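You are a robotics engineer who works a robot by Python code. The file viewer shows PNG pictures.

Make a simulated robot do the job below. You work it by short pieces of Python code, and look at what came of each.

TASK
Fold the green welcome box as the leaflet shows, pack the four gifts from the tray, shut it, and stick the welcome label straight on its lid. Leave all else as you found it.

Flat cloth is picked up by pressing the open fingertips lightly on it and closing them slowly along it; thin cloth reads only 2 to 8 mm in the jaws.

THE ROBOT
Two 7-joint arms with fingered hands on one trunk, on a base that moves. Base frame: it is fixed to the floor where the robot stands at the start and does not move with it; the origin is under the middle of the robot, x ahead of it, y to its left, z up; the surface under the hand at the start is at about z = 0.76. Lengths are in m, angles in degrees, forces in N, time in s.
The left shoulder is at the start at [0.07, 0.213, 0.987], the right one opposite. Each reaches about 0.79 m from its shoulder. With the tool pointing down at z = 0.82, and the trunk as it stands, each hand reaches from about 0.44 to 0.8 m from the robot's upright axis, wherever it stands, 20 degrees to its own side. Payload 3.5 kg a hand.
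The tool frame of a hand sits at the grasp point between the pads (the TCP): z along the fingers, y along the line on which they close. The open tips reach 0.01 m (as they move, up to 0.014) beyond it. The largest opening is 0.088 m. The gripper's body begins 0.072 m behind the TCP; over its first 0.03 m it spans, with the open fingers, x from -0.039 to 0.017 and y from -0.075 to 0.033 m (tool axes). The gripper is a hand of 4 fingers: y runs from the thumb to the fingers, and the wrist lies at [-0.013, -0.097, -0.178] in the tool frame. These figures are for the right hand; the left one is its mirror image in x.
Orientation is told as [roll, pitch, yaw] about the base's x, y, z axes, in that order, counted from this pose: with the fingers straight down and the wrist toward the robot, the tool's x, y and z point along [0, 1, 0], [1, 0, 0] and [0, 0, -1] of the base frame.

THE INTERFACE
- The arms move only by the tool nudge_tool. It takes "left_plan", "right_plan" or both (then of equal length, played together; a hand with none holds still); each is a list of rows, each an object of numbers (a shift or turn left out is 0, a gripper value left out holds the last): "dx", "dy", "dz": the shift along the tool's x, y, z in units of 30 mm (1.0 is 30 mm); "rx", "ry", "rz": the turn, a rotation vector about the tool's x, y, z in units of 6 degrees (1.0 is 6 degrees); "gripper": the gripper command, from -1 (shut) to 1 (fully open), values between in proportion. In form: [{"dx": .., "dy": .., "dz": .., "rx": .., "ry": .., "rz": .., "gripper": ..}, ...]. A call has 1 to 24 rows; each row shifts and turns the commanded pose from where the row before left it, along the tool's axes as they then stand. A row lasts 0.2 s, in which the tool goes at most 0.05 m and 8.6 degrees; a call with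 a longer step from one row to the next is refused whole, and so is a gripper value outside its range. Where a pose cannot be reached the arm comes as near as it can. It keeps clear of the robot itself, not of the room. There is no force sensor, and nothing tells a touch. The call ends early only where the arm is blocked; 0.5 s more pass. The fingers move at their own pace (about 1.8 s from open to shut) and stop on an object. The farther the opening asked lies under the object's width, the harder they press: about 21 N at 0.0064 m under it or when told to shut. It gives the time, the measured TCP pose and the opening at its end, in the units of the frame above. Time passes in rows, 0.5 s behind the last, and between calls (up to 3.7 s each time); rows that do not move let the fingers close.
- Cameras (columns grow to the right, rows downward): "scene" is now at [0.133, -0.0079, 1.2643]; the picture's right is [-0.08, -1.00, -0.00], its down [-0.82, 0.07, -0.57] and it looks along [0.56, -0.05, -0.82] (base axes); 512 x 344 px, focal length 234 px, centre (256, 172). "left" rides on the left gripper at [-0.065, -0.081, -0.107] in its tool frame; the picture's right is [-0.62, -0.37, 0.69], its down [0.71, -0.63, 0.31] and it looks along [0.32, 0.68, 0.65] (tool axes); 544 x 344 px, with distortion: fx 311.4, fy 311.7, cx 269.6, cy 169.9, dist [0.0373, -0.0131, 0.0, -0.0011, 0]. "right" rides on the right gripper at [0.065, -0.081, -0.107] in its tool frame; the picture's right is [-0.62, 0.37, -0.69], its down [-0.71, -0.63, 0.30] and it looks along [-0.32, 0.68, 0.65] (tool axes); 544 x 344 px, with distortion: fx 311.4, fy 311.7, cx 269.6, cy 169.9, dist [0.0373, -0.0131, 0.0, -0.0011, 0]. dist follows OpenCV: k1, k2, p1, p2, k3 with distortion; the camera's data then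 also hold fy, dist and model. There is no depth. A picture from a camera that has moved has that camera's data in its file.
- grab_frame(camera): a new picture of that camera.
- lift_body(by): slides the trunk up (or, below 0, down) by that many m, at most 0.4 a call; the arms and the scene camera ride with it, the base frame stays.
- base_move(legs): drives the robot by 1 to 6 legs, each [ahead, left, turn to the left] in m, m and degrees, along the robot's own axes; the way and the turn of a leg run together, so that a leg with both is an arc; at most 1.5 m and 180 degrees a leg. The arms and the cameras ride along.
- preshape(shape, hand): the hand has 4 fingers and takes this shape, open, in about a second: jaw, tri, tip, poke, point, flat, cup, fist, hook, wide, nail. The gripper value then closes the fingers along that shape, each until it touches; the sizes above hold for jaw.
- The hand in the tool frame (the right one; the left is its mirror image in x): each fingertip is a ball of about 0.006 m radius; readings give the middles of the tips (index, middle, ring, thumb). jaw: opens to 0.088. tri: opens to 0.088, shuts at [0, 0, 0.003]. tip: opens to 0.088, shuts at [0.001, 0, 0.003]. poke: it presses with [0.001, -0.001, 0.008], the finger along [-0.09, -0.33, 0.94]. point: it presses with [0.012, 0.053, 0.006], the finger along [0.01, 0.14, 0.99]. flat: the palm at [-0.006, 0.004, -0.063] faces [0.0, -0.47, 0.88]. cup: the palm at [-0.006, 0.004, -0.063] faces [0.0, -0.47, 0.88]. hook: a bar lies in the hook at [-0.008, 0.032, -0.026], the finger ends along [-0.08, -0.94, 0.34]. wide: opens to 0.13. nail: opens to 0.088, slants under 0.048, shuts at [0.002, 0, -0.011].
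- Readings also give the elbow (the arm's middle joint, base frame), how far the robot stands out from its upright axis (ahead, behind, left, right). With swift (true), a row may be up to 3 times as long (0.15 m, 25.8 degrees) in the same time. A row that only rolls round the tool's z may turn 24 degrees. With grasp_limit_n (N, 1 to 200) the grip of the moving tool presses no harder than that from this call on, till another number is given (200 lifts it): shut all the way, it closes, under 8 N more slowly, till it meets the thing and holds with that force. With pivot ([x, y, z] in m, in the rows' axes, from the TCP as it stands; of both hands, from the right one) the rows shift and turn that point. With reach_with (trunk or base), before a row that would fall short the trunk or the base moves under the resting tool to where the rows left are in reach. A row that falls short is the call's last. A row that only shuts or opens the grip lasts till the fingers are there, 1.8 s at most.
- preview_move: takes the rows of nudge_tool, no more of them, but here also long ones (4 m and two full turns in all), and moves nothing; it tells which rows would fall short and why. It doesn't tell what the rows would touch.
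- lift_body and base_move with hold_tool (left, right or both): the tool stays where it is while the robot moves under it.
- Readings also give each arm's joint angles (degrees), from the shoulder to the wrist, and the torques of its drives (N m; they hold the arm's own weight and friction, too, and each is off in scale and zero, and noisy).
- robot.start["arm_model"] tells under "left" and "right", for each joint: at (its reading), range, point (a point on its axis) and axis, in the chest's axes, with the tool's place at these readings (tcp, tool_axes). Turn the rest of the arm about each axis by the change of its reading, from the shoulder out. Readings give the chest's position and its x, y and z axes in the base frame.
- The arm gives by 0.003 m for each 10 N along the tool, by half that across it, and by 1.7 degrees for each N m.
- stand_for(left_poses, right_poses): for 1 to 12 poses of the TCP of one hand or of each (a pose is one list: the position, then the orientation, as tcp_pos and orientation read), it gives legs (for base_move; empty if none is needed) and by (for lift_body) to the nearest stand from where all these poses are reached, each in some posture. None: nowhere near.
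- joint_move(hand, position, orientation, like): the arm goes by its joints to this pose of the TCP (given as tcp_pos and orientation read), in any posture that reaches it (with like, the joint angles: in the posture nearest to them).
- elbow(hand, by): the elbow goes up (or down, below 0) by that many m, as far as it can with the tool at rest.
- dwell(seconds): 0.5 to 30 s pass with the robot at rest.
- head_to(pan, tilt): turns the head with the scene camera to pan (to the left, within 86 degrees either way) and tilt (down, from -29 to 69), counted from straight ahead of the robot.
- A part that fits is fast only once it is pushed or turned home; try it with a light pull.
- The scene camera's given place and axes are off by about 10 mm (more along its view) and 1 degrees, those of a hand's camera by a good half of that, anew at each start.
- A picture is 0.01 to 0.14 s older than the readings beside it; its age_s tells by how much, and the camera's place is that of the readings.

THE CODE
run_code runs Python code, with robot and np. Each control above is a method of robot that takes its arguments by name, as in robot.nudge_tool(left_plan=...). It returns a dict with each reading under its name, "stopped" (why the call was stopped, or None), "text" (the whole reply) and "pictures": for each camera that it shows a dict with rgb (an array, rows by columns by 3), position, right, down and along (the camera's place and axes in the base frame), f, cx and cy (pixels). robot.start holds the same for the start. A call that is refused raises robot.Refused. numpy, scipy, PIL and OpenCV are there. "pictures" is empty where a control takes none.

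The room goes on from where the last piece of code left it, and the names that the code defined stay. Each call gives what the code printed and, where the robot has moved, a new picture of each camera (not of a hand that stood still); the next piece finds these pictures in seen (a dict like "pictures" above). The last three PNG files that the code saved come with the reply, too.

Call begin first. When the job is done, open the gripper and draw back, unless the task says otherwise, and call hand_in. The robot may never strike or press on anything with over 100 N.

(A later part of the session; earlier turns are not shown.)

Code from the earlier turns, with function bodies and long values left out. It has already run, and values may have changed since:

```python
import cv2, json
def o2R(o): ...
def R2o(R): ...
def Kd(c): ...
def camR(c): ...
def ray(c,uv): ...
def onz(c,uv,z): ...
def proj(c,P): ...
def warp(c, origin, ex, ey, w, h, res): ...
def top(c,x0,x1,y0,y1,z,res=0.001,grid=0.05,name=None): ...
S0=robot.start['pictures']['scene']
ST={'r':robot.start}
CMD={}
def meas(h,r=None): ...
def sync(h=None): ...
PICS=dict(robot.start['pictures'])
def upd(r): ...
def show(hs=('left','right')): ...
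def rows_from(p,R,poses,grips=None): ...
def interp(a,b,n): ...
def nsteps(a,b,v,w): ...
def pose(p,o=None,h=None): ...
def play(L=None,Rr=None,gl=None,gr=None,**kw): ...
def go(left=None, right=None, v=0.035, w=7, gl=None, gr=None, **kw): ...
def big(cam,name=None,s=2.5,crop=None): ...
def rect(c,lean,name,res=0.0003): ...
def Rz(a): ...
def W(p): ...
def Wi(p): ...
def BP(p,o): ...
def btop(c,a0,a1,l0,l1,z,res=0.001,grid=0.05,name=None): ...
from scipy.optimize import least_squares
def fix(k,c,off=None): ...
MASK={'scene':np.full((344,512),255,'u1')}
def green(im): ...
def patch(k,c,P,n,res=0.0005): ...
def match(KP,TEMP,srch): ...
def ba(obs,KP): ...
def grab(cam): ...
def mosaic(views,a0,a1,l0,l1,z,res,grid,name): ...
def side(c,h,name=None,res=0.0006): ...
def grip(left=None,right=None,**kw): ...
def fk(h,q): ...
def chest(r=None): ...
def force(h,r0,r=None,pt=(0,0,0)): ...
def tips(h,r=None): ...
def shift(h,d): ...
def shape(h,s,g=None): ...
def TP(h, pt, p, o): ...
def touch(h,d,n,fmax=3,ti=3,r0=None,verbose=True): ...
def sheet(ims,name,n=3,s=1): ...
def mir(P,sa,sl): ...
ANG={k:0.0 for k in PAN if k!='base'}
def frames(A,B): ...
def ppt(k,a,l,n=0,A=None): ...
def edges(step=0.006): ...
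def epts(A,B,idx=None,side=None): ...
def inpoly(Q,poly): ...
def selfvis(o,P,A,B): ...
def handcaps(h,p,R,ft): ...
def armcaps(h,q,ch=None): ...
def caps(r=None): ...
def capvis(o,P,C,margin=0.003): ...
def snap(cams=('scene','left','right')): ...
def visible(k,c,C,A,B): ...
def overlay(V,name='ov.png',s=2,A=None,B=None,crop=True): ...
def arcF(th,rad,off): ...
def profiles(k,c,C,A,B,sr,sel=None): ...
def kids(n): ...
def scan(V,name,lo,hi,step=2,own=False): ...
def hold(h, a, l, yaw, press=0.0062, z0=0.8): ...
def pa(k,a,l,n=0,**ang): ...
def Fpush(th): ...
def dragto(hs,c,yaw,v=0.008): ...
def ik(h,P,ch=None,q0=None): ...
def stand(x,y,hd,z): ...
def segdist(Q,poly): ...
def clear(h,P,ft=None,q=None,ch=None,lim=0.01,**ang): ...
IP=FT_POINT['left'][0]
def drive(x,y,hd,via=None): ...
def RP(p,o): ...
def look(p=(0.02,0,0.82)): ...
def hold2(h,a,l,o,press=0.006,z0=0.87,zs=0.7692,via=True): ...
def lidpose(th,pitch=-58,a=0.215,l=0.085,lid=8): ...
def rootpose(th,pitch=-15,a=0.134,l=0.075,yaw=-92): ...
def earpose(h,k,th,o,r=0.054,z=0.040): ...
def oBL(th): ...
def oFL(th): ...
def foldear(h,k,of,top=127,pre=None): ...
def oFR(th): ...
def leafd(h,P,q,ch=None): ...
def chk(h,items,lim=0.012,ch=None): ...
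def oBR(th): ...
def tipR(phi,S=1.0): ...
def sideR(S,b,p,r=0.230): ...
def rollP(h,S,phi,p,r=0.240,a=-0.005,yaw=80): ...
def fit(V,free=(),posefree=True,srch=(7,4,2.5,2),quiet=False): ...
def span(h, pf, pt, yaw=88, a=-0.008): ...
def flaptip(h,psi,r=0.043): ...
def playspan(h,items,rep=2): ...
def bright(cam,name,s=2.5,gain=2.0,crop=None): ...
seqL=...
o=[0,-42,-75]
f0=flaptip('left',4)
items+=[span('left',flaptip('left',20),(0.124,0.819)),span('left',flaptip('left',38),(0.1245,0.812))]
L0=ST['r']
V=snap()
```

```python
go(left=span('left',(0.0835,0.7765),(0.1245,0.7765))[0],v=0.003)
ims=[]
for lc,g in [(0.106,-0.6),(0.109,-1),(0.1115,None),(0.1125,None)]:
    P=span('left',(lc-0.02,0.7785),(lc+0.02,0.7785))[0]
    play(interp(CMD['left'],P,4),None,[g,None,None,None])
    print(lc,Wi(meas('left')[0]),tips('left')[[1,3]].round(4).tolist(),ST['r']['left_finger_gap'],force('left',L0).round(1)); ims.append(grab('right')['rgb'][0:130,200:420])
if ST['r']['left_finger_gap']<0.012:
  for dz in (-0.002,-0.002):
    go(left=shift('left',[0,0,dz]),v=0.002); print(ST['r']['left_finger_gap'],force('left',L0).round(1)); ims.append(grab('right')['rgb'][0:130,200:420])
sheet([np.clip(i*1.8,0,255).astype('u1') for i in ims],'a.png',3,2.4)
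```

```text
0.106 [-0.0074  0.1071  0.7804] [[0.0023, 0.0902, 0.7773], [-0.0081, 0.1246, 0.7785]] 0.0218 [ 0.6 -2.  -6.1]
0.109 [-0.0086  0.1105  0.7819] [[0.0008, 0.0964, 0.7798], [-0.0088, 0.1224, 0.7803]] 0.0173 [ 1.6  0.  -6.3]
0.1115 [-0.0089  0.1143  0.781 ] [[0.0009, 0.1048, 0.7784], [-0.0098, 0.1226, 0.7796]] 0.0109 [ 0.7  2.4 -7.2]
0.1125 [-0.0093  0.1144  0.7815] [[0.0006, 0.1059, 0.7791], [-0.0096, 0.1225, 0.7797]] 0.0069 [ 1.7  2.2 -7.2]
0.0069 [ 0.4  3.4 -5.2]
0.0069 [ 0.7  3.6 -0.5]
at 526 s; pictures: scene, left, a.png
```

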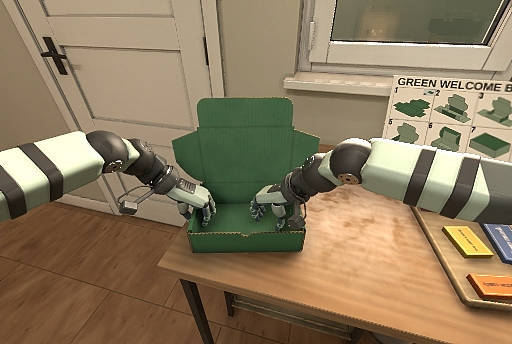

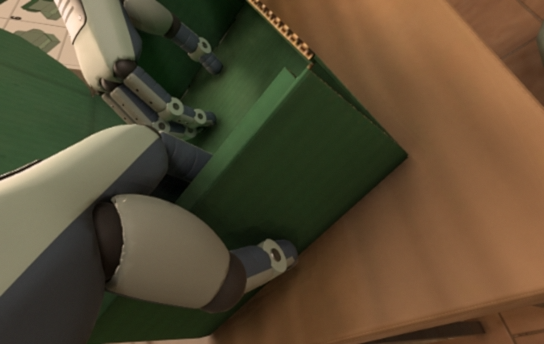

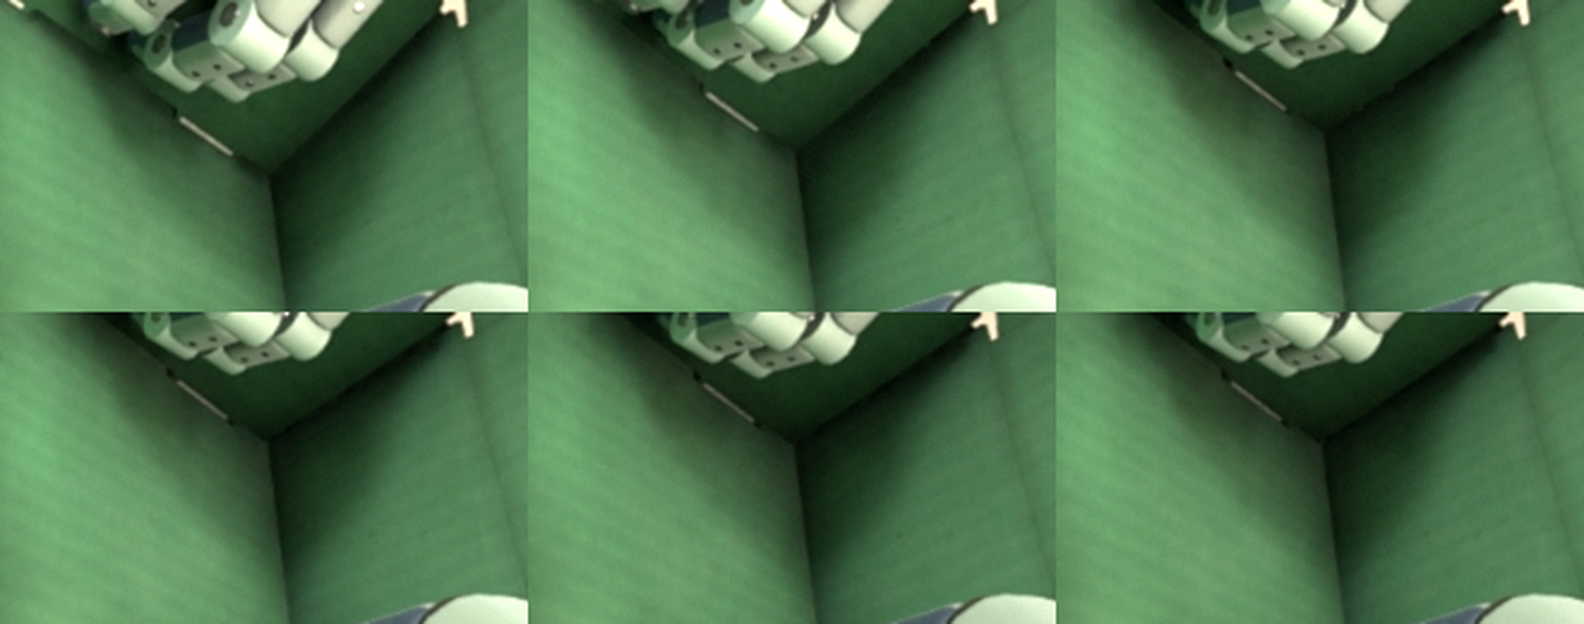

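```python
ims=[]
for dz in (-0.002,-0.002):
    go(left=shift('left',[0,0,dz]),v=0.002); print(ST['r']['left_finger_gap'],force('left',L0).round(1)); ims.append(grab('right')['rgb'][0:130,200:420])
go(left=shift('left',[0,0,0.006]),v=0.002)
for g in (-0.7,-0.5,-0.3): grip(left=g)
ims.append(grab('right')['rgb'][0:130,200:420])
go(left=shift('left',[0,0,0.09]),v=0.015)
ims.append(grab('right')['rgb'][0:130,200:420])
go(left=BP([-0.03,0.2,0.92],[0,0,-60]),right=shift('right',[0,0,0.06]),v=0.02)
go(right=BP([0.0,0.005,0.83],[0,8,80]))
ANG.update(SL=90,TL=88,IL=90)
V=snap(); fit(V,['SL','IL','TL','F','B']); bright('right','b.png',gain=1.6,s=2); overlay(V,s=1.0)
sheet([np.clip(i*1.8,0,255).astype('u1') for i in ims],'a.png',4,1.8)
```

```text
0.0069 [-1.5  5.5  4.2]
0.007 [-0.6  5.6  6.6]
moved a,l mm [0.4 0.4] dyaw 0.1 box [0.5174 0.3348] 5.0 {'SL': 89.6, 'IL': 92.5, 'TL': 89.1, 'F': 86.2, 'B': 84.6} n 770 med 0.20
at 537 s; pictures: scene, right, left, b.png, ov.png, a.png
```

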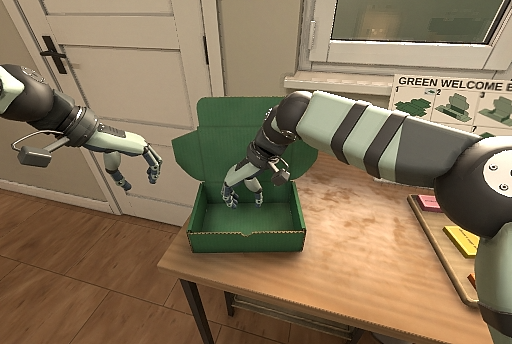

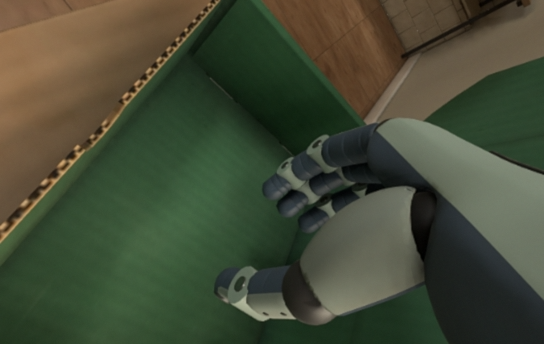

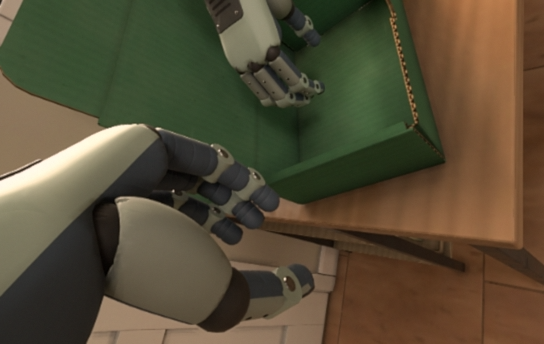

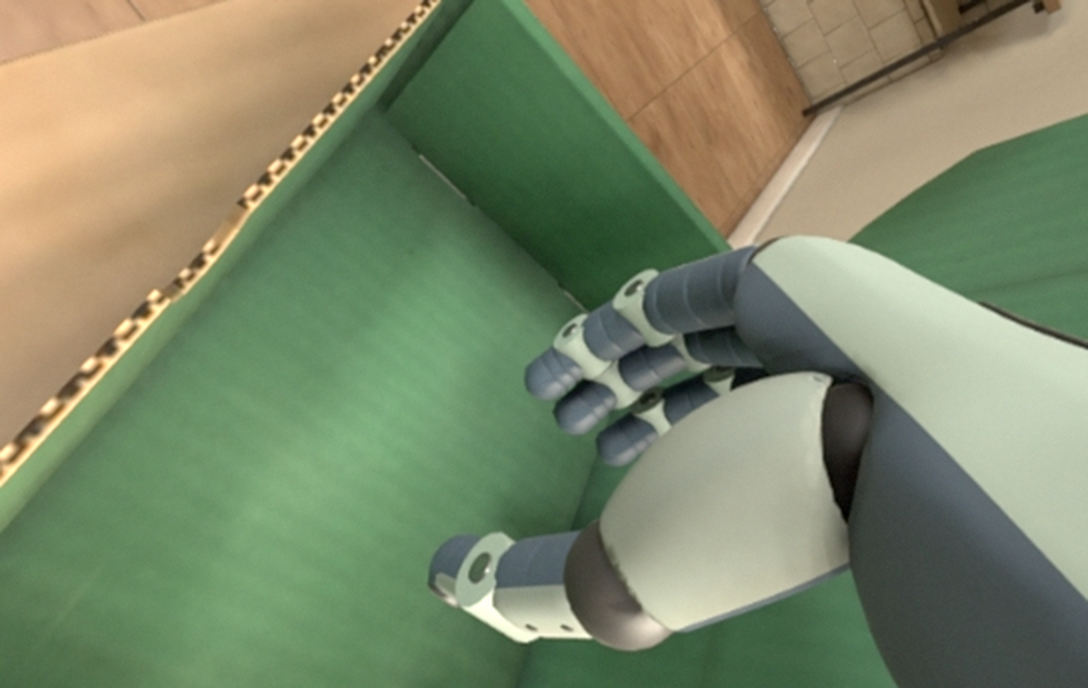

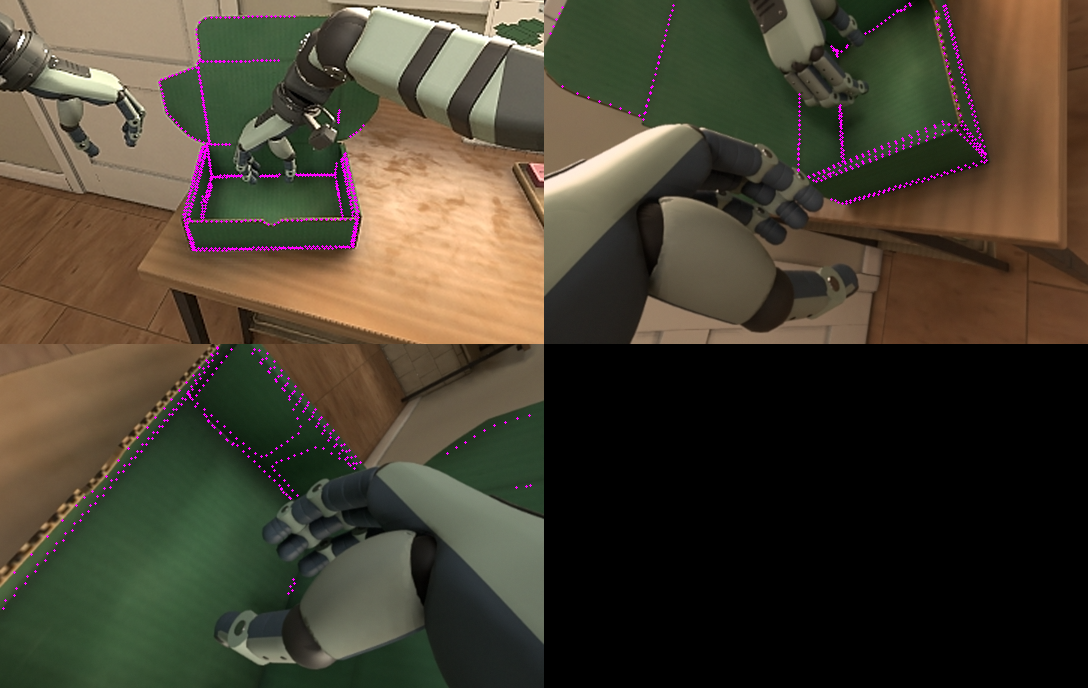

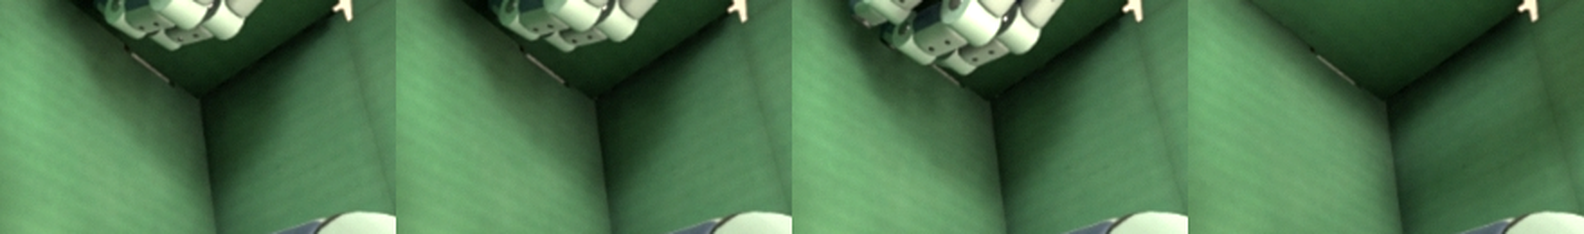

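```python
ANG.update(SL=90,TL=90,IL=90,SR=90,TR=90,IR=90)
go(right=shift('right',[0,-0.02,0.06]),v=0.02)
grip(left=-0.2,right=-0.2)
PL=lambda z:BP([-0.012,0.1126,z],[0,0,-88]); PR=lambda z:BP([-0.012,-0.1126,z],[0,0,88])
go(left=PL(0.88),right=PR(0.88)); go(left=PL(0.806),right=PR(0.806),v=0.015)
grip(left=-0.6,right=-0.6); grip(left=-1,right=-1,grasp_limit_n=7)
print(ST['r']['left_finger_gap'],ST['r']['right_finger_gap'])
dragto(['left','right'],[0.482,0.265],-4.0,v=0.006)
grip(left=-0.2,right=-0.2,grasp_limit_n=200)
go(left=shift('left',[0,0,0.09]),right=shift('right',[0,0,0.09]),v=0.02)
go(left=BP([-0.06,0.2,0.94],[0,0,-45]),right=BP([-0.06,-0.2,0.94],[0,0,45]))
V=snap(); fit(V,['F','B','lid']); fit(V,['F','B','lid','DL','DR','tuck']); overlay(V,s=1.2)
```

```text
0.0056 0.0064
moved a,l mm [-0.1  0.3] dyaw -0.0 box [0.4819 0.2653] -4.0 {'F': 84.7, 'B': 85.3, 'lid': 0.7} n 990 med 0.20
moved a,l mm [-0.1 -0.1] dyaw -0.1 box [0.4819 0.2652] -4.1 {'F': 84.7, 'B': 85.0, 'lid': 0.8, 'DL': 4.6, 'DR': -0.9, 'tuck': 1.3} n 986 med 0.18
at 556 s; pictures: scene, right, left, ov.png
```

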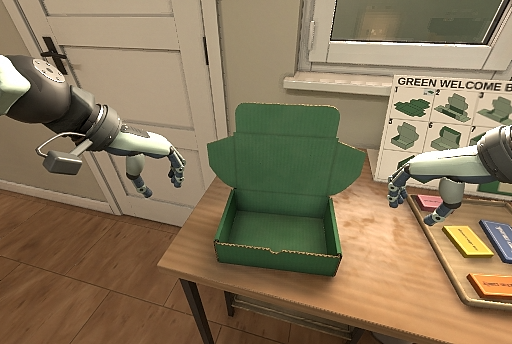

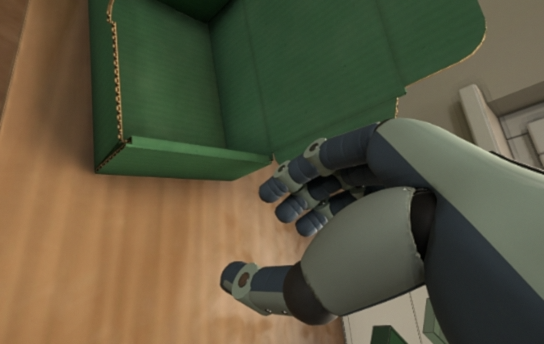

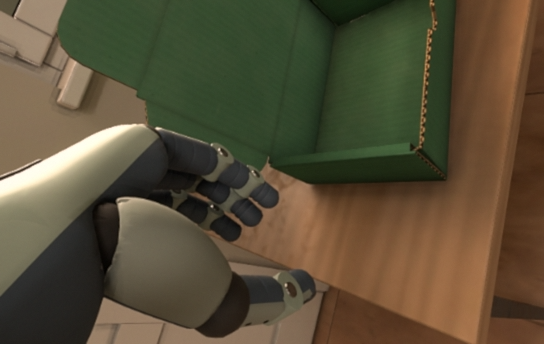

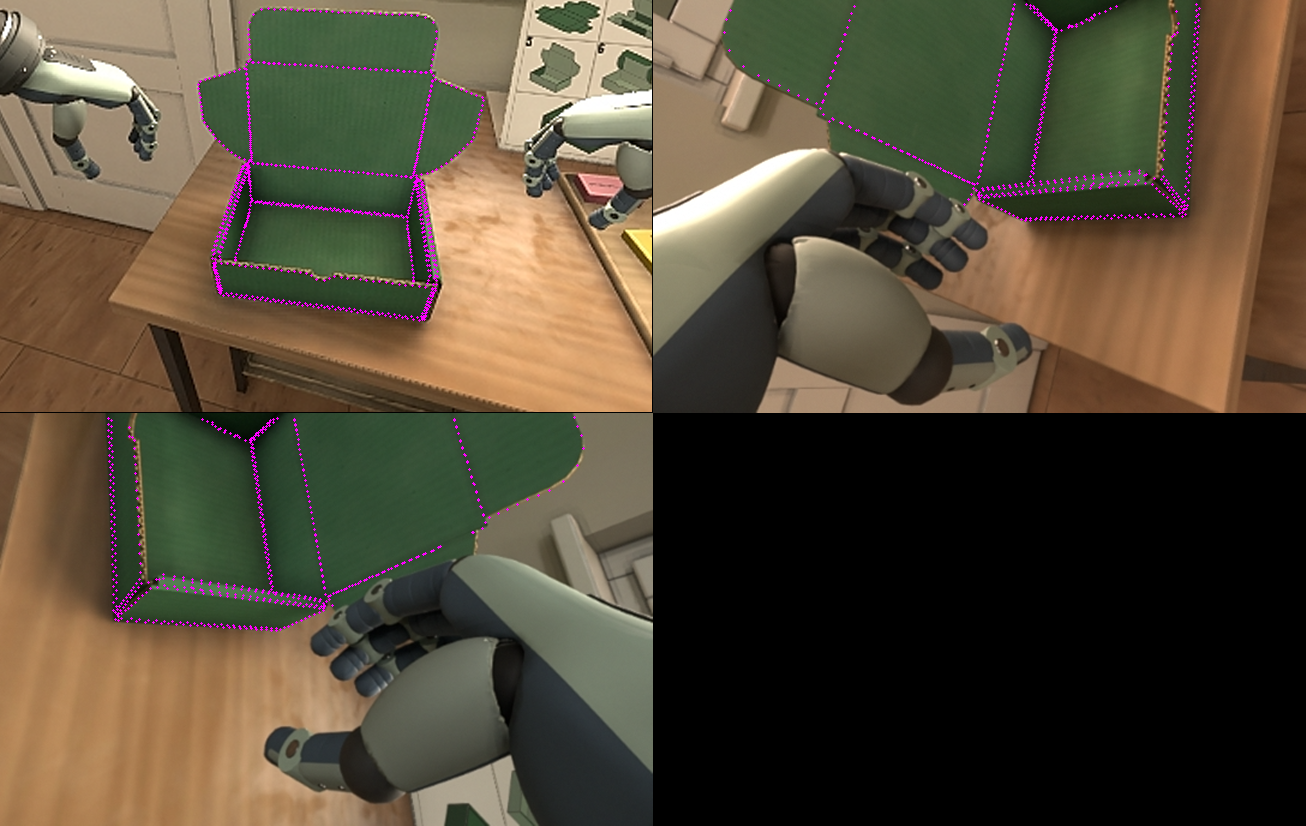

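```python
go(left=RP([0.42,0.27,0.99],[0,0,-25]),right=RP([0.42,-0.18,0.99],[0,0,25]))
drive(-0.04,0.01,-3)
def WP(p,o): return (np.array(p,float),o2R(o))
def lookw(p): look(Wi(p))
lookw([0.5,-0.15,0.77])
G=[]
for p,o in [([0.50,-0.29,0.92],[0,10,30]),([0.55,-0.30,0.90],[0,8,0]),([0.46,-0.33,0.90],[0,5,55])]:
    go(right=WP(p,o)); G.append(('right',grab('right')))
go(right=WP([0.40,-0.36,1.0],[0,0,30]))
G.append(('scene',grab('scene')))
sheet([top(c,0.33,0.68,-0.35,-0.04,0.78,res=0.0005,grid=0.02) for k,c in G],'a.png',2)
sheet([c['rgb'] for k,c in G],'b.png',2,1.4)
```

```text
[-0.0431, 0.0107, -3.4]
at 568 s; pictures: scene, right, left, a.png, b.png
```

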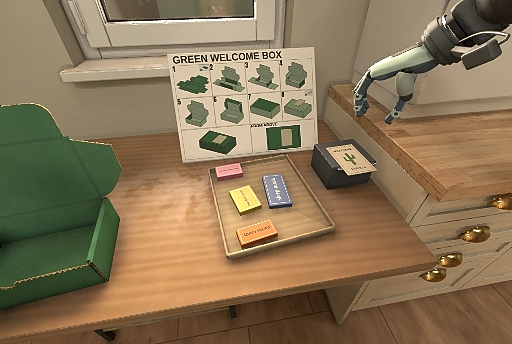

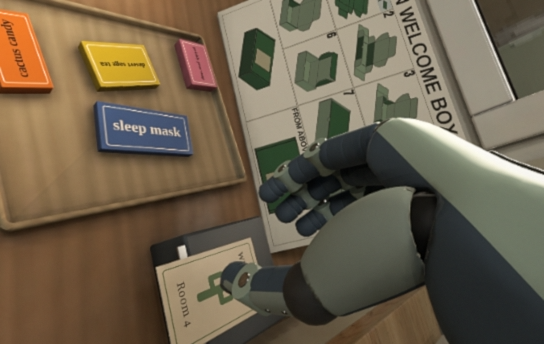

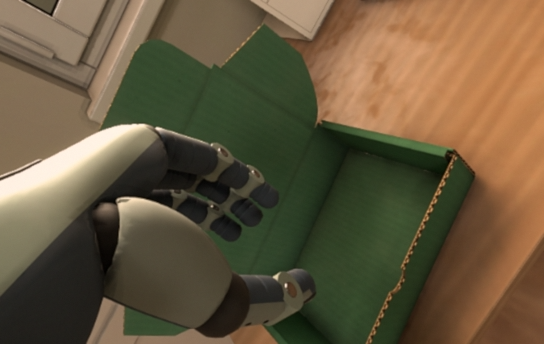

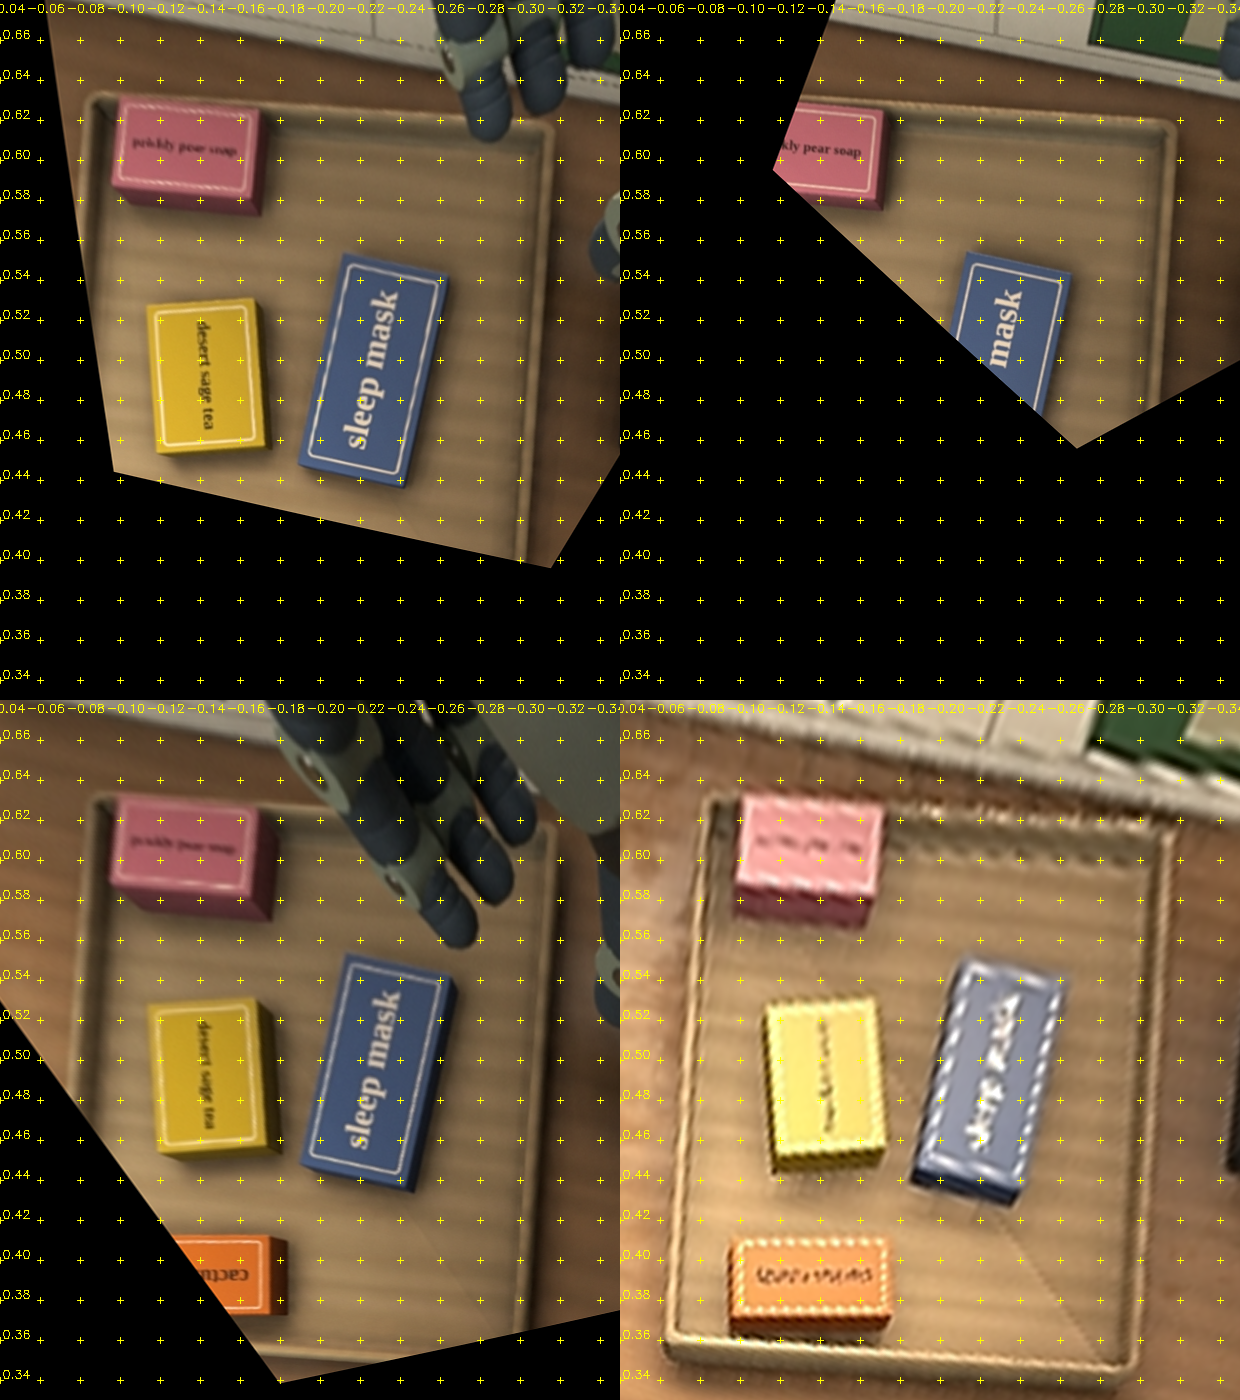

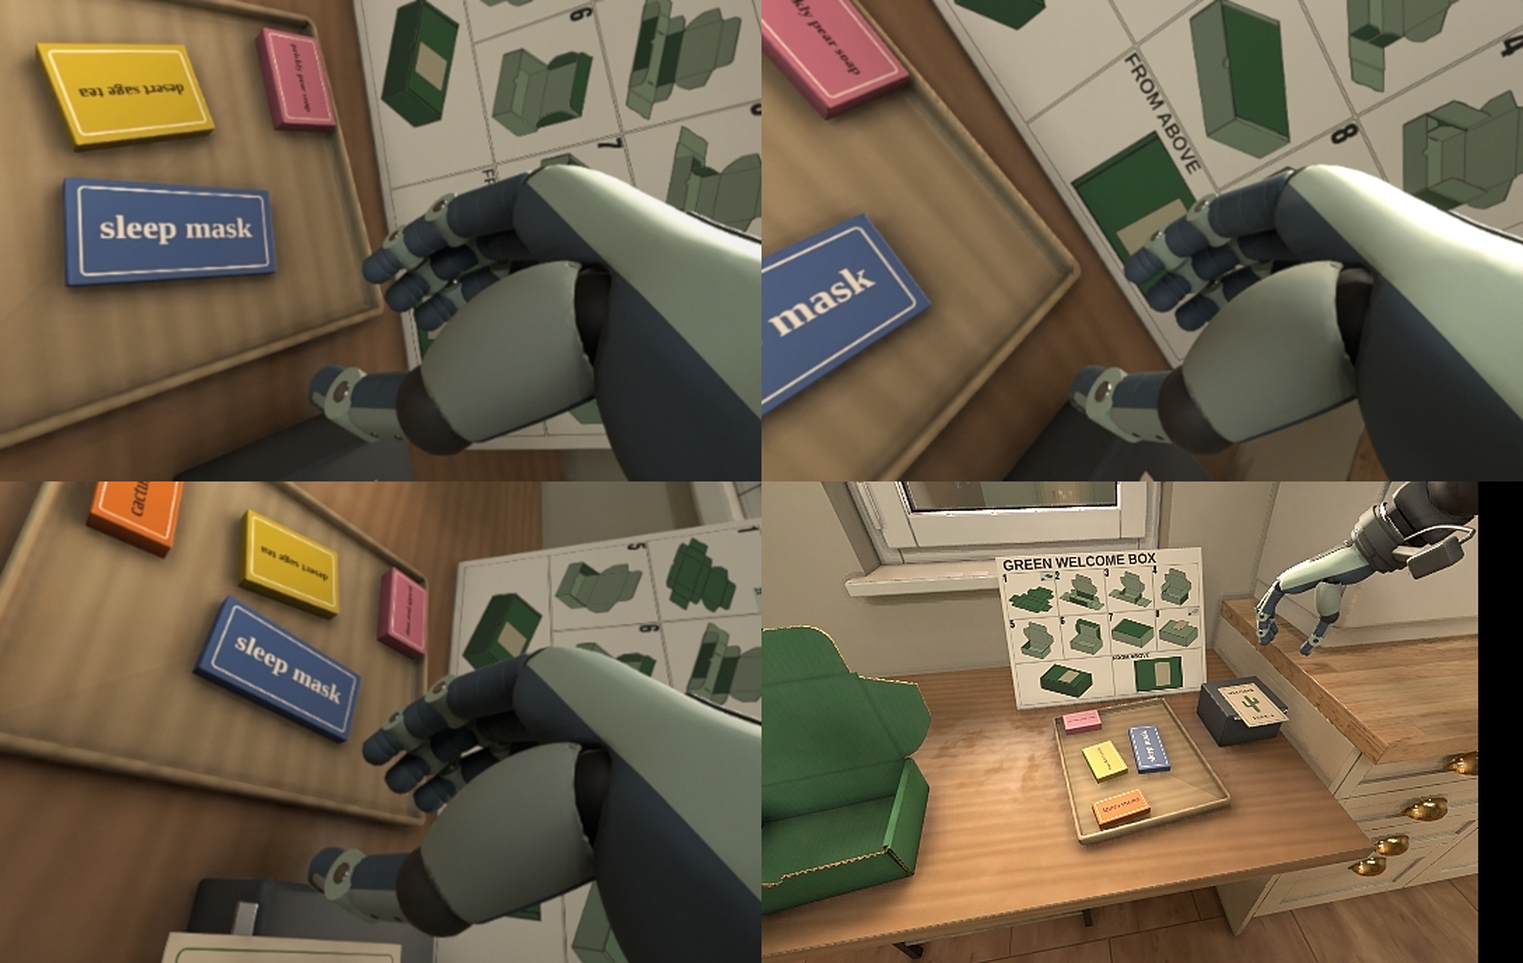

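```python
G.append(('right',grab('right'))); G.append(('scene',fix('scene',S0))); G.append(('right',fix('right',robot.start['pictures']['right'])))
def cub(x):
    cx,cy,yaw,L,Wd,z0,z1=x; Q=np.array([[i*L/2,j*Wd/2,0] for i in(1,-1) for j in(1,-1)])@Rz(yaw).T+[cx,cy,0]
    return np.r_[Q+[0,0,z0],Q+[0,0,z1]]
def seg(name,im):
    f=im.astype('f4')+1; r,g,b=f[...,0],f[...,1],f[...,2]
    if name=='pink': return (b>g*1.0)&(r>g*1.25)
    if name=='blue': return (b>r*1.03)&(b>g*1.03)
    if name=='yellow': return (g>0.72*r)&(b<0.5*g)
    if name=='orange': return (r>1.75*g)&(b<0.55*g)|((r>1.45*g)&(r>200))
GIFT={'pink':[0.604,-0.133,-94,0.07,0.044,0.764,0.783],'yellow':[0.492,-0.143,4,0.074,0.054,0.764,0.778],'blue':[0.494,-0.226,-12,0.108,0.053,0.764,0.778],'orange':[0.392,-0.135,90,0.078,0.039,0.764,0.782]}
dirs=np.c_[np.cos(np.arange(32)*np.pi/16),np.sin(np.arange(32)*np.pi/16)]
def fitgift(name,views,x0=None):
    x0=np.array(x0 if x0 is not None else GIFT[name],float); obs=[]
    for k,c in views:
        uv=proj(c,cub(x0)); h,w=c['rgb'].shape[:2]
        if uv.min()<3 or uv[:,0].max()>w-3 or uv[:,1].max()>h-3: continue
        m=np.zeros((h,w),'u1'); cv2.fillConvexPoly(m,cv2.convexHull(uv.round().astype('i4')),1); 
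        if k!='scene' and (MASK[k][m>0]==0).any(): continue
        m=cv2.dilate(m,np.ones((13,13))); s=cv2.morphologyEx((seg(name,c['rgb'])&(m>0)).astype('u1'),cv2.MORPH_OPEN,np.ones((2,2)),anchor=(0,0)) if False else (seg(name,c['rgb'])&(m>0)).astype('u1')
        s=cv2.morphologyEx(s,cv2.MORPH_CLOSE,np.ones((3,3))); n,lab,st,_=cv2.connectedComponentsWithStats(s)
        if n<2: continue
        keep=np.where(st[1:,4]>15)[0]+1; p=np.argwhere(np.isin(lab,keep))[:,::-1]
        obs.append((c,(p@dirs.T).max(0)+0.5,1 if k!='scene' else 0.6))
    def res(x): return np.concatenate([((proj(c,cub(x))@dirs.T).max(0)-s)*w for c,s,w in obs]+[[(x[5]-x0[5])*300]])
    s=least_squares(res,x0,x_scale=[.001,.001,1,.001,.001,.001,.001],loss='soft_l1'); print(name,len(obs),s.x.round(4),np.median(np.abs(s.fun)).round(2)); return s.x
for n in GIFT: GIFT[n]=fitgift(n,G)
ims=[]
for k,c in [G[0],G[2],G[4],G[3]]:
    im=cv2.resize(c['rgb'],None,fx=2,fy=2,interpolation=cv2.INTER_CUBIC)
    for n in GIFT:
        for u in proj(c,cub(GIFT[n])): cv2.circle(im,tuple(int(round(v)) for v in u*2+.5),2,(0,255,255),-1)
    ims.append(im[:450,:700] if k!='scene' else im[250:600,350:800])
sheet(ims,'a.png',2)
```

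```text
Traceback (most recent call last):
  File "code86", line 28, in <module>
    for n in GIFT: GIFT[n]=fitgift(n,G)
                           ~~~~~~~^^^^^
  File "code86", line 25, in fitgift
    obs.append((c,(p@dirs.T).max(0)+0.5,1 if k!='scene' else 0.6))
                  ~~~~~~~~~~~~~~^^^
ValueError: zero-size array to reduction operation maximum which has no identity
at 568 s; pictures: none, as the robot has not moved
```

```python
for k,c in G[:5]:
    hsv=cv2.cvtColor(c['rgb'],cv2.COLOR_RGB2HSV); out=[]
    for n,x in list(GIFT.items())+[('tray',[0.43,-0.27,0,0,0,0,0.764])]:
        u=proj(c,[x[0]+0.008,x[1]+0.01,x[6]])[0].round().astype(int)
        if 0<u[0]<500 and 0<u[1]<340: out.append((n,np.median(hsv[u[1]-2:u[1]+3,u[0]-2:u[0]+3].reshape(-1,3),0).tolist()))
    print(k,out)
```

```text
right [('pink', [178.0, 116.0, 171.0]), ('yellow', [22.0, 203.0, 210.0]), ('blue', [110.0, 101.0, 114.0]), ('tray', [17.0, 110.0, 130.0])]
right []
right [('pink', [178.0, 116.0, 165.0]), ('yellow', [23.0, 206.0, 199.0]), ('blue', [110.0, 104.0, 108.0]), ('tray', [17.0, 112.0, 131.0])]
scene [('pink', [3.0, 93.0, 242.0]), ('yellow', [26.0, 127.0, 255.0]), ('blue', [120.0, 18.0, 166.0]), ('orange', [14.0, 149.0, 254.0]), ('tray', [16.0, 114.0, 176.0])]
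right [('pink', [178.0, 117.0, 169.0]), ('yellow', [23.0, 205.0, 205.0]), ('blue', [110.0, 100.0, 112.0]), ('orange', [12.0, 212.0, 229.0]), ('tray', [17.0, 111.0, 134.0])]
at 568 s; pictures: none, as the robot has not moved
```

```python
def seg(name,im):
    hsv=cv2.cvtColor(im,cv2.COLOR_RGB2HSV).astype(int); h,s,v=hsv[...,0],hsv[...,1],hsv[...,2]
    if name=='pink': return (h>168)|(h<7)
    if name=='blue': return (h>95)&(h<135)
    if name=='yellow': return (h>=20)&(h<35)&((s>155)|(v>235))
    if name=='orange': return (h<15)&(h>3)&((s>170)|(v>235))
for n in GIFT: GIFT[n]=fitgift(n,G)
ims=[]
for k,c in [G[0],G[2],G[4],G[3]]:
    im=cv2.resize(c['rgb'],None,fx=2,fy=2,interpolation=cv2.INTER_CUBIC)
    for n in GIFT:
        for u in proj(c,cub(GIFT[n])): cv2.circle(im,tuple(int(round(v)) for v in u*2+.5),2,(0,255,255),-1)
    ims.append(im[:450,:700] if k!='scene' else im[250:600,350:800])
sheet(ims,'a.png',2)
```

```text
pink 6 [  0.604   -0.1337 -95.6715   0.0692   0.044    0.7693   0.7827] 0.33
yellow 5 [ 0.4924 -0.1425  3.905   0.074   0.0531  0.7685  0.7791] 0.25
blue 5 [  0.496   -0.2263 -12.4208   0.1087   0.053    0.7694   0.7774] 0.53
orange 2 [ 0.3966 -0.1375 89.6051  0.0813  0.0411  0.7643  0.7612] 0.16
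at 568 s; pictures: a.png
```

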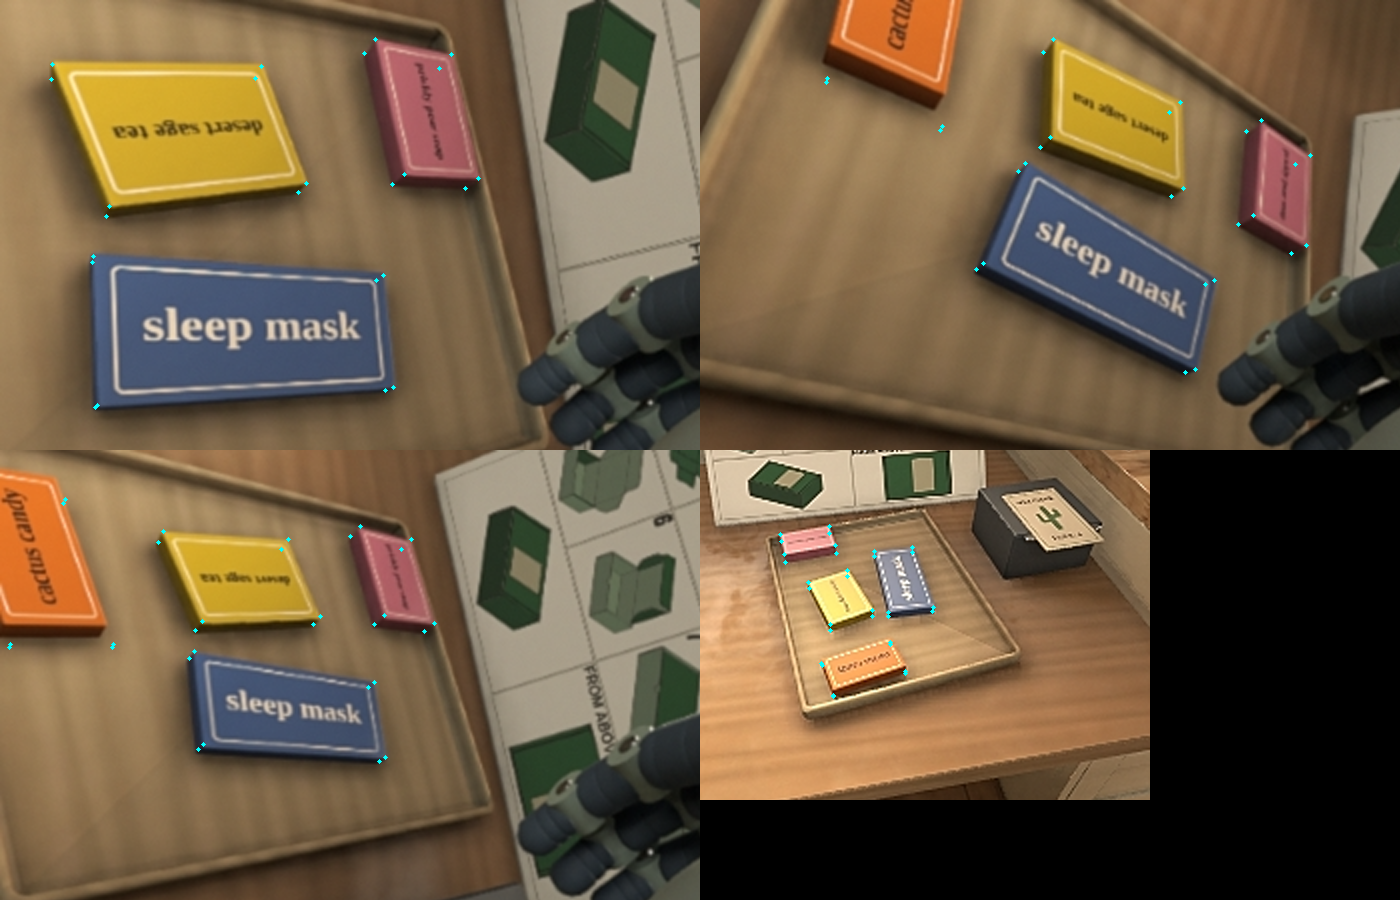

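```python
GIFT['orange']=np.array([0.392,-0.1355,90,0.078,0.039,0.768,0.782])
def gval(w): return float(np.clip(w/0.044-1,-1,1))
def gp(name,yaw,z,pitch=0,x=-0.003):
    R=o2R([0,pitch,yaw]); g=GIFT[name]; return (np.array([g[0],g[1],z])-R@[x,0,0],R)
yb=GIFT['blue'][2]+90
chk('right',[(gp('blue',yb,z),{}) for z in (0.86,0.778)]+[(BP([0.005,0.05,z],[0,0,80]),{}) for z in (0.9,0.775)],lim=0.02)
grip(right=gval(0.067))
go(right=[WP([0.46,-0.26,0.95],[0,0,60]),gp('blue',yb,0.83)])
go(right=gp('blue',yb,0.795),v=0.01); grab('right'); a=PICS['right']['rgb']
go(right=gp('blue',yb,0.785),v=0.005); R0_=ST['r']
for z in (0.781,0.779,0.7775,0.776,0.7745,0.773):
    go(right=gp('blue',yb,z),v=0.005); F=force('right',R0_); print(z,meas('right')[0],F.round(1))
    if F[2]>3.5: break
sheet([a,grab('right')['rgb']],'a.png',2,1.4)
```

```text
{} [ 133.   34.   48.   70.   46.  -63. -113.] 0.0 {} leaf 120
{} [ 124.   39.   50.   77.   40.  -52. -112.] 0.0 {'table': ('i2', 7)} leaf 120
{} [121. -23.  70.  44.  20. -30. -61.] 47.1 {} leaf 276
{} [104. -23.  77.  46.  29. -16. -79.] 41.2 {'base': ('i2', 1), 'IL': ('r1', 19), 'table': ('i2', 4)} leaf 277
0.781 [ 0.494  -0.2255  0.78  ] [-0.1 -0.5  0.1]
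0.779 [ 0.4945 -0.2267  0.7793] [ 0.4 -0.2 -0.9]
0.7775 [ 0.4941 -0.2252  0.778 ] [-0.  -0.1 -0.9]
0.776 [ 0.4939 -0.2268  0.7767] [0.3 0.3 0.3]
0.7745 [ 0.4939 -0.2264  0.7764] [ 0.2 -0.8  3.2]
0.773 [ 0.4948 -0.2242  0.775 ] [0.2 0.9 3.8]
at 577 s; pictures: scene, right, a.png
```

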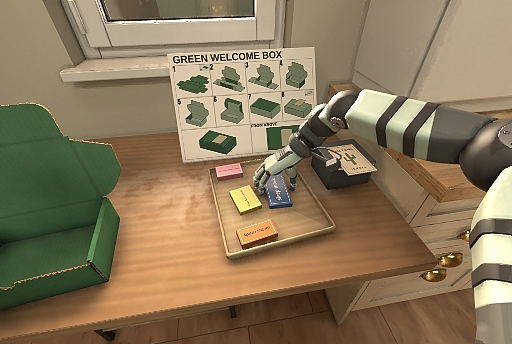

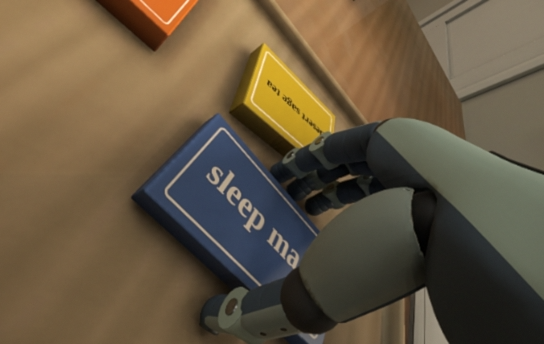

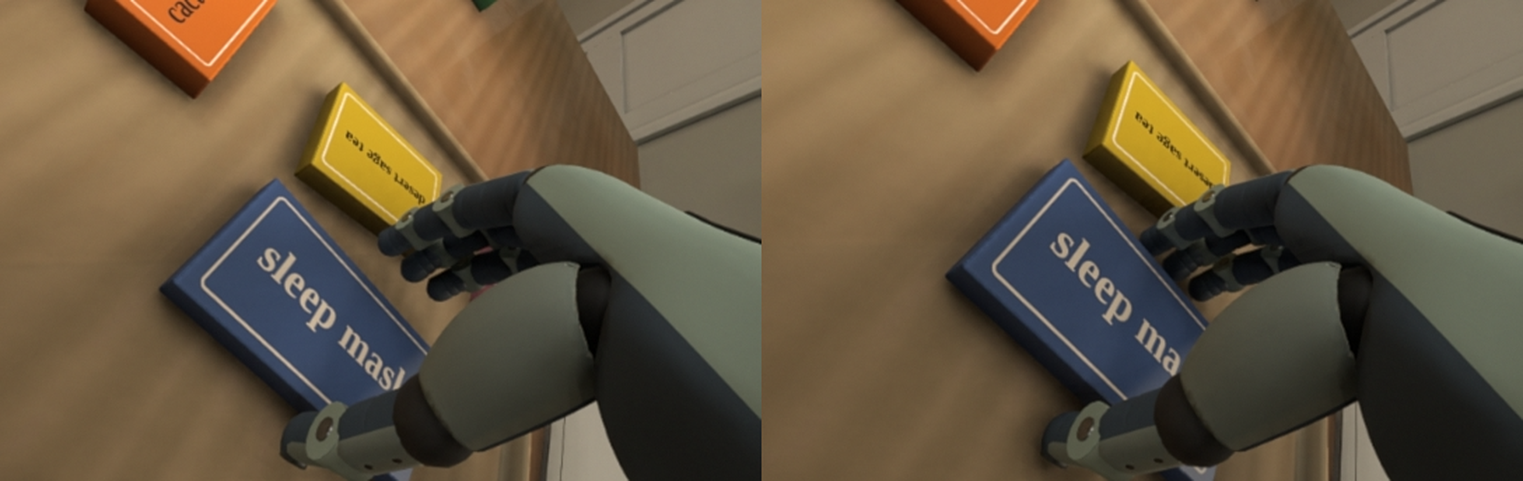

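```python
go(right=gp('blue',yb,0.7772),v=0.005)
grip(right=-1,grasp_limit_n=10); print(ST['r']['right_finger_gap'],tips('right')[:,2]); ZG=meas('right')[0][2]
go(right=shift('right',[0,0,0.03]),v=0.006); a=grab('right')['rgb']
go(right=shift('right',[0,0,0.08]),v=0.02); print(ST['r']['right_finger_gap'],ZG)
for st in [(-0.04,0.14,-3),(-0.05,0.12,8),(-0.04,0.17,0)]:
    ch=stand(*st,0.907); print(st)
    chk('right',[(BP([0.005,0.05,z],[0,0,85]),{}) for z in (0.88,0.775)]+[(gp('orange',0,0.777),{}),(gp('pink',84,0.78),{})],ch=ch)
sheet([a,grab('right')['rgb']],'a.png',2,1.2)
```

```text
0.0513 [0.7727 0.7731 0.7753 0.7726]
0.0499 0.7759
(-0.04, 0.14, -3)
{} [122. -22.  60.  33.  33. -60. -75.] 0.0 {} leaf 279
{} [113. -16.  62.  49.  30. -42. -77.] 0.0 {'base': ('t2', 2), 'table': ('t2', 5)} leaf 279
{} [162.  46.  24. 132.  43.   5. -22.] 0.0 {'table': ('t2', 7)} leaf 245
{} [100.  15.  35.  11.  -0. -91. -95.] 6.8 {'table': ('t2', 10)} leaf 33
(-0.05, 0.12, 8)
{} [123.  -7.  64.  47.  40. -49. -77.] 0.0 {} leaf 279
{} [113.  -2.  65.  59.  35. -34. -78.] 0.0 {'base': ('t2', 2), 'table': ('t2', 5)} leaf 279
{} [149.  74.  54. 139.  81.   8. -21.] 0.0 {'table': ('t2', 7)} leaf 245
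{} [114.  33.  27.  38.   6. -80. -99.] 0.0 {'table': ('t2', 10)} leaf 20
(-0.04, 0.17, 0)
{} [124.  -9.  67.  50.  39. -51. -80.] 0.0 {} leaf 279
{} [114.  -4.  66.  62.  34. -35. -81.] 0.0 {'base': ('t2', 2), 'table': ('t2', 5)} leaf 279
{} [138.  73.  64. 131.  76.   8. -34.] 0.0 {'table': ('t2', 7)} leaf 245
{} [100.  22.  33.  11.   0. -93. -97.] 6.3 {'table': ('t2', 10)} leaf 32
at 581 s; pictures: scene, right, a.png
```

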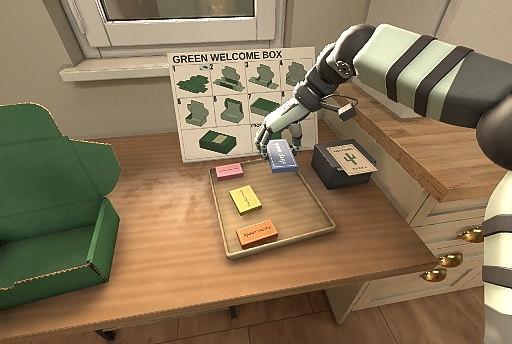

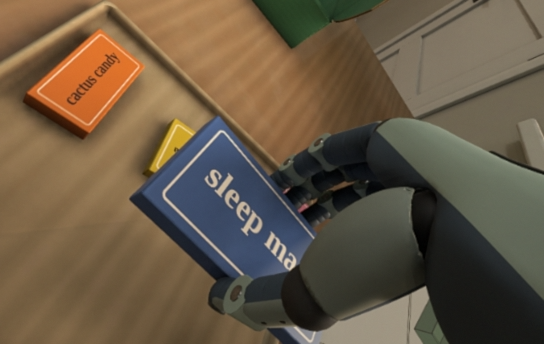

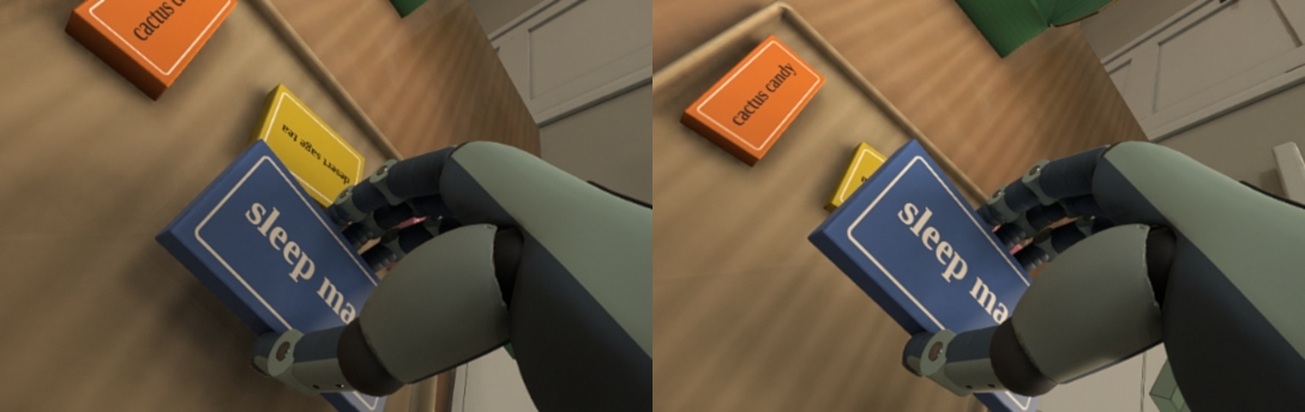

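```python
G.append(('right',PICS['right'])); GIFT['orange']=fitgift('orange',G)
go(right=WP([0.47,-0.12,0.92],[0,0,78]),v=0.02)
drive(-0.04,0.135,5)
look((0,-0.05,0.80))
V=snap(); fit(V,['F','B'])
def bp(a,l,z,yaw=90,x=-0.003,pitch=0): return TP('right',[x,0,0],[a,l,z],[0,pitch,yaw])
chk('right',[(bp(0.005,0.055,z),{}) for z in (0.87,0.773)],lim=0.02)
go(right=[bp(-0.02,-0.12,0.90,85),bp(0.0,0.055,0.875)],v=0.02); show(['right'])
V=snap(); fit(V,['F','B']); overlay(V,s=1.0)
```

```text
orange 3 [ 0.3934 -0.1342 89.9923  0.0783  0.0393  0.7661  0.7784] 0.45
[-0.0385, 0.1349, 5.3]
moved a,l mm [ 0.  -0.7] dyaw 0.4 box [0.4818 0.2645] -3.7 {'F': 85.3, 'B': 85.1} n 1222 med 0.21
{} [123.  -9.  65.  47.  39. -53. -82.] 0.0 {} leaf 279
{} [114.  -4.  65.  58.  34. -38. -83.] 0.0 {'base': ('m2', 0), 'eFL': ('i1', 15), 'eBL': ('r1', 11), 'SL': ('r1', 14), 'TL': ('r1', 16), 'IL': ('r1', 8), 'table': ('m2', 3)} leaf 279
right p [0.4822 0.32   0.8747] o [-0.3, 0.0, 86.4] gap 0.0489 err [-0.0001  0.0004 -0.0003] rerr [-0.  -0.3  0.1] q [124.8, -7.6, 64.1, 51.1, 35.4, -51.7, -78.1]
moved a,l mm [0.5 0.3] dyaw -0.2 box [0.4823 0.2647] -3.8 {'F': 84.6, 'B': 84.8} n 726 med 0.16
at 590 s; pictures: scene, right, left, ov.png
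```

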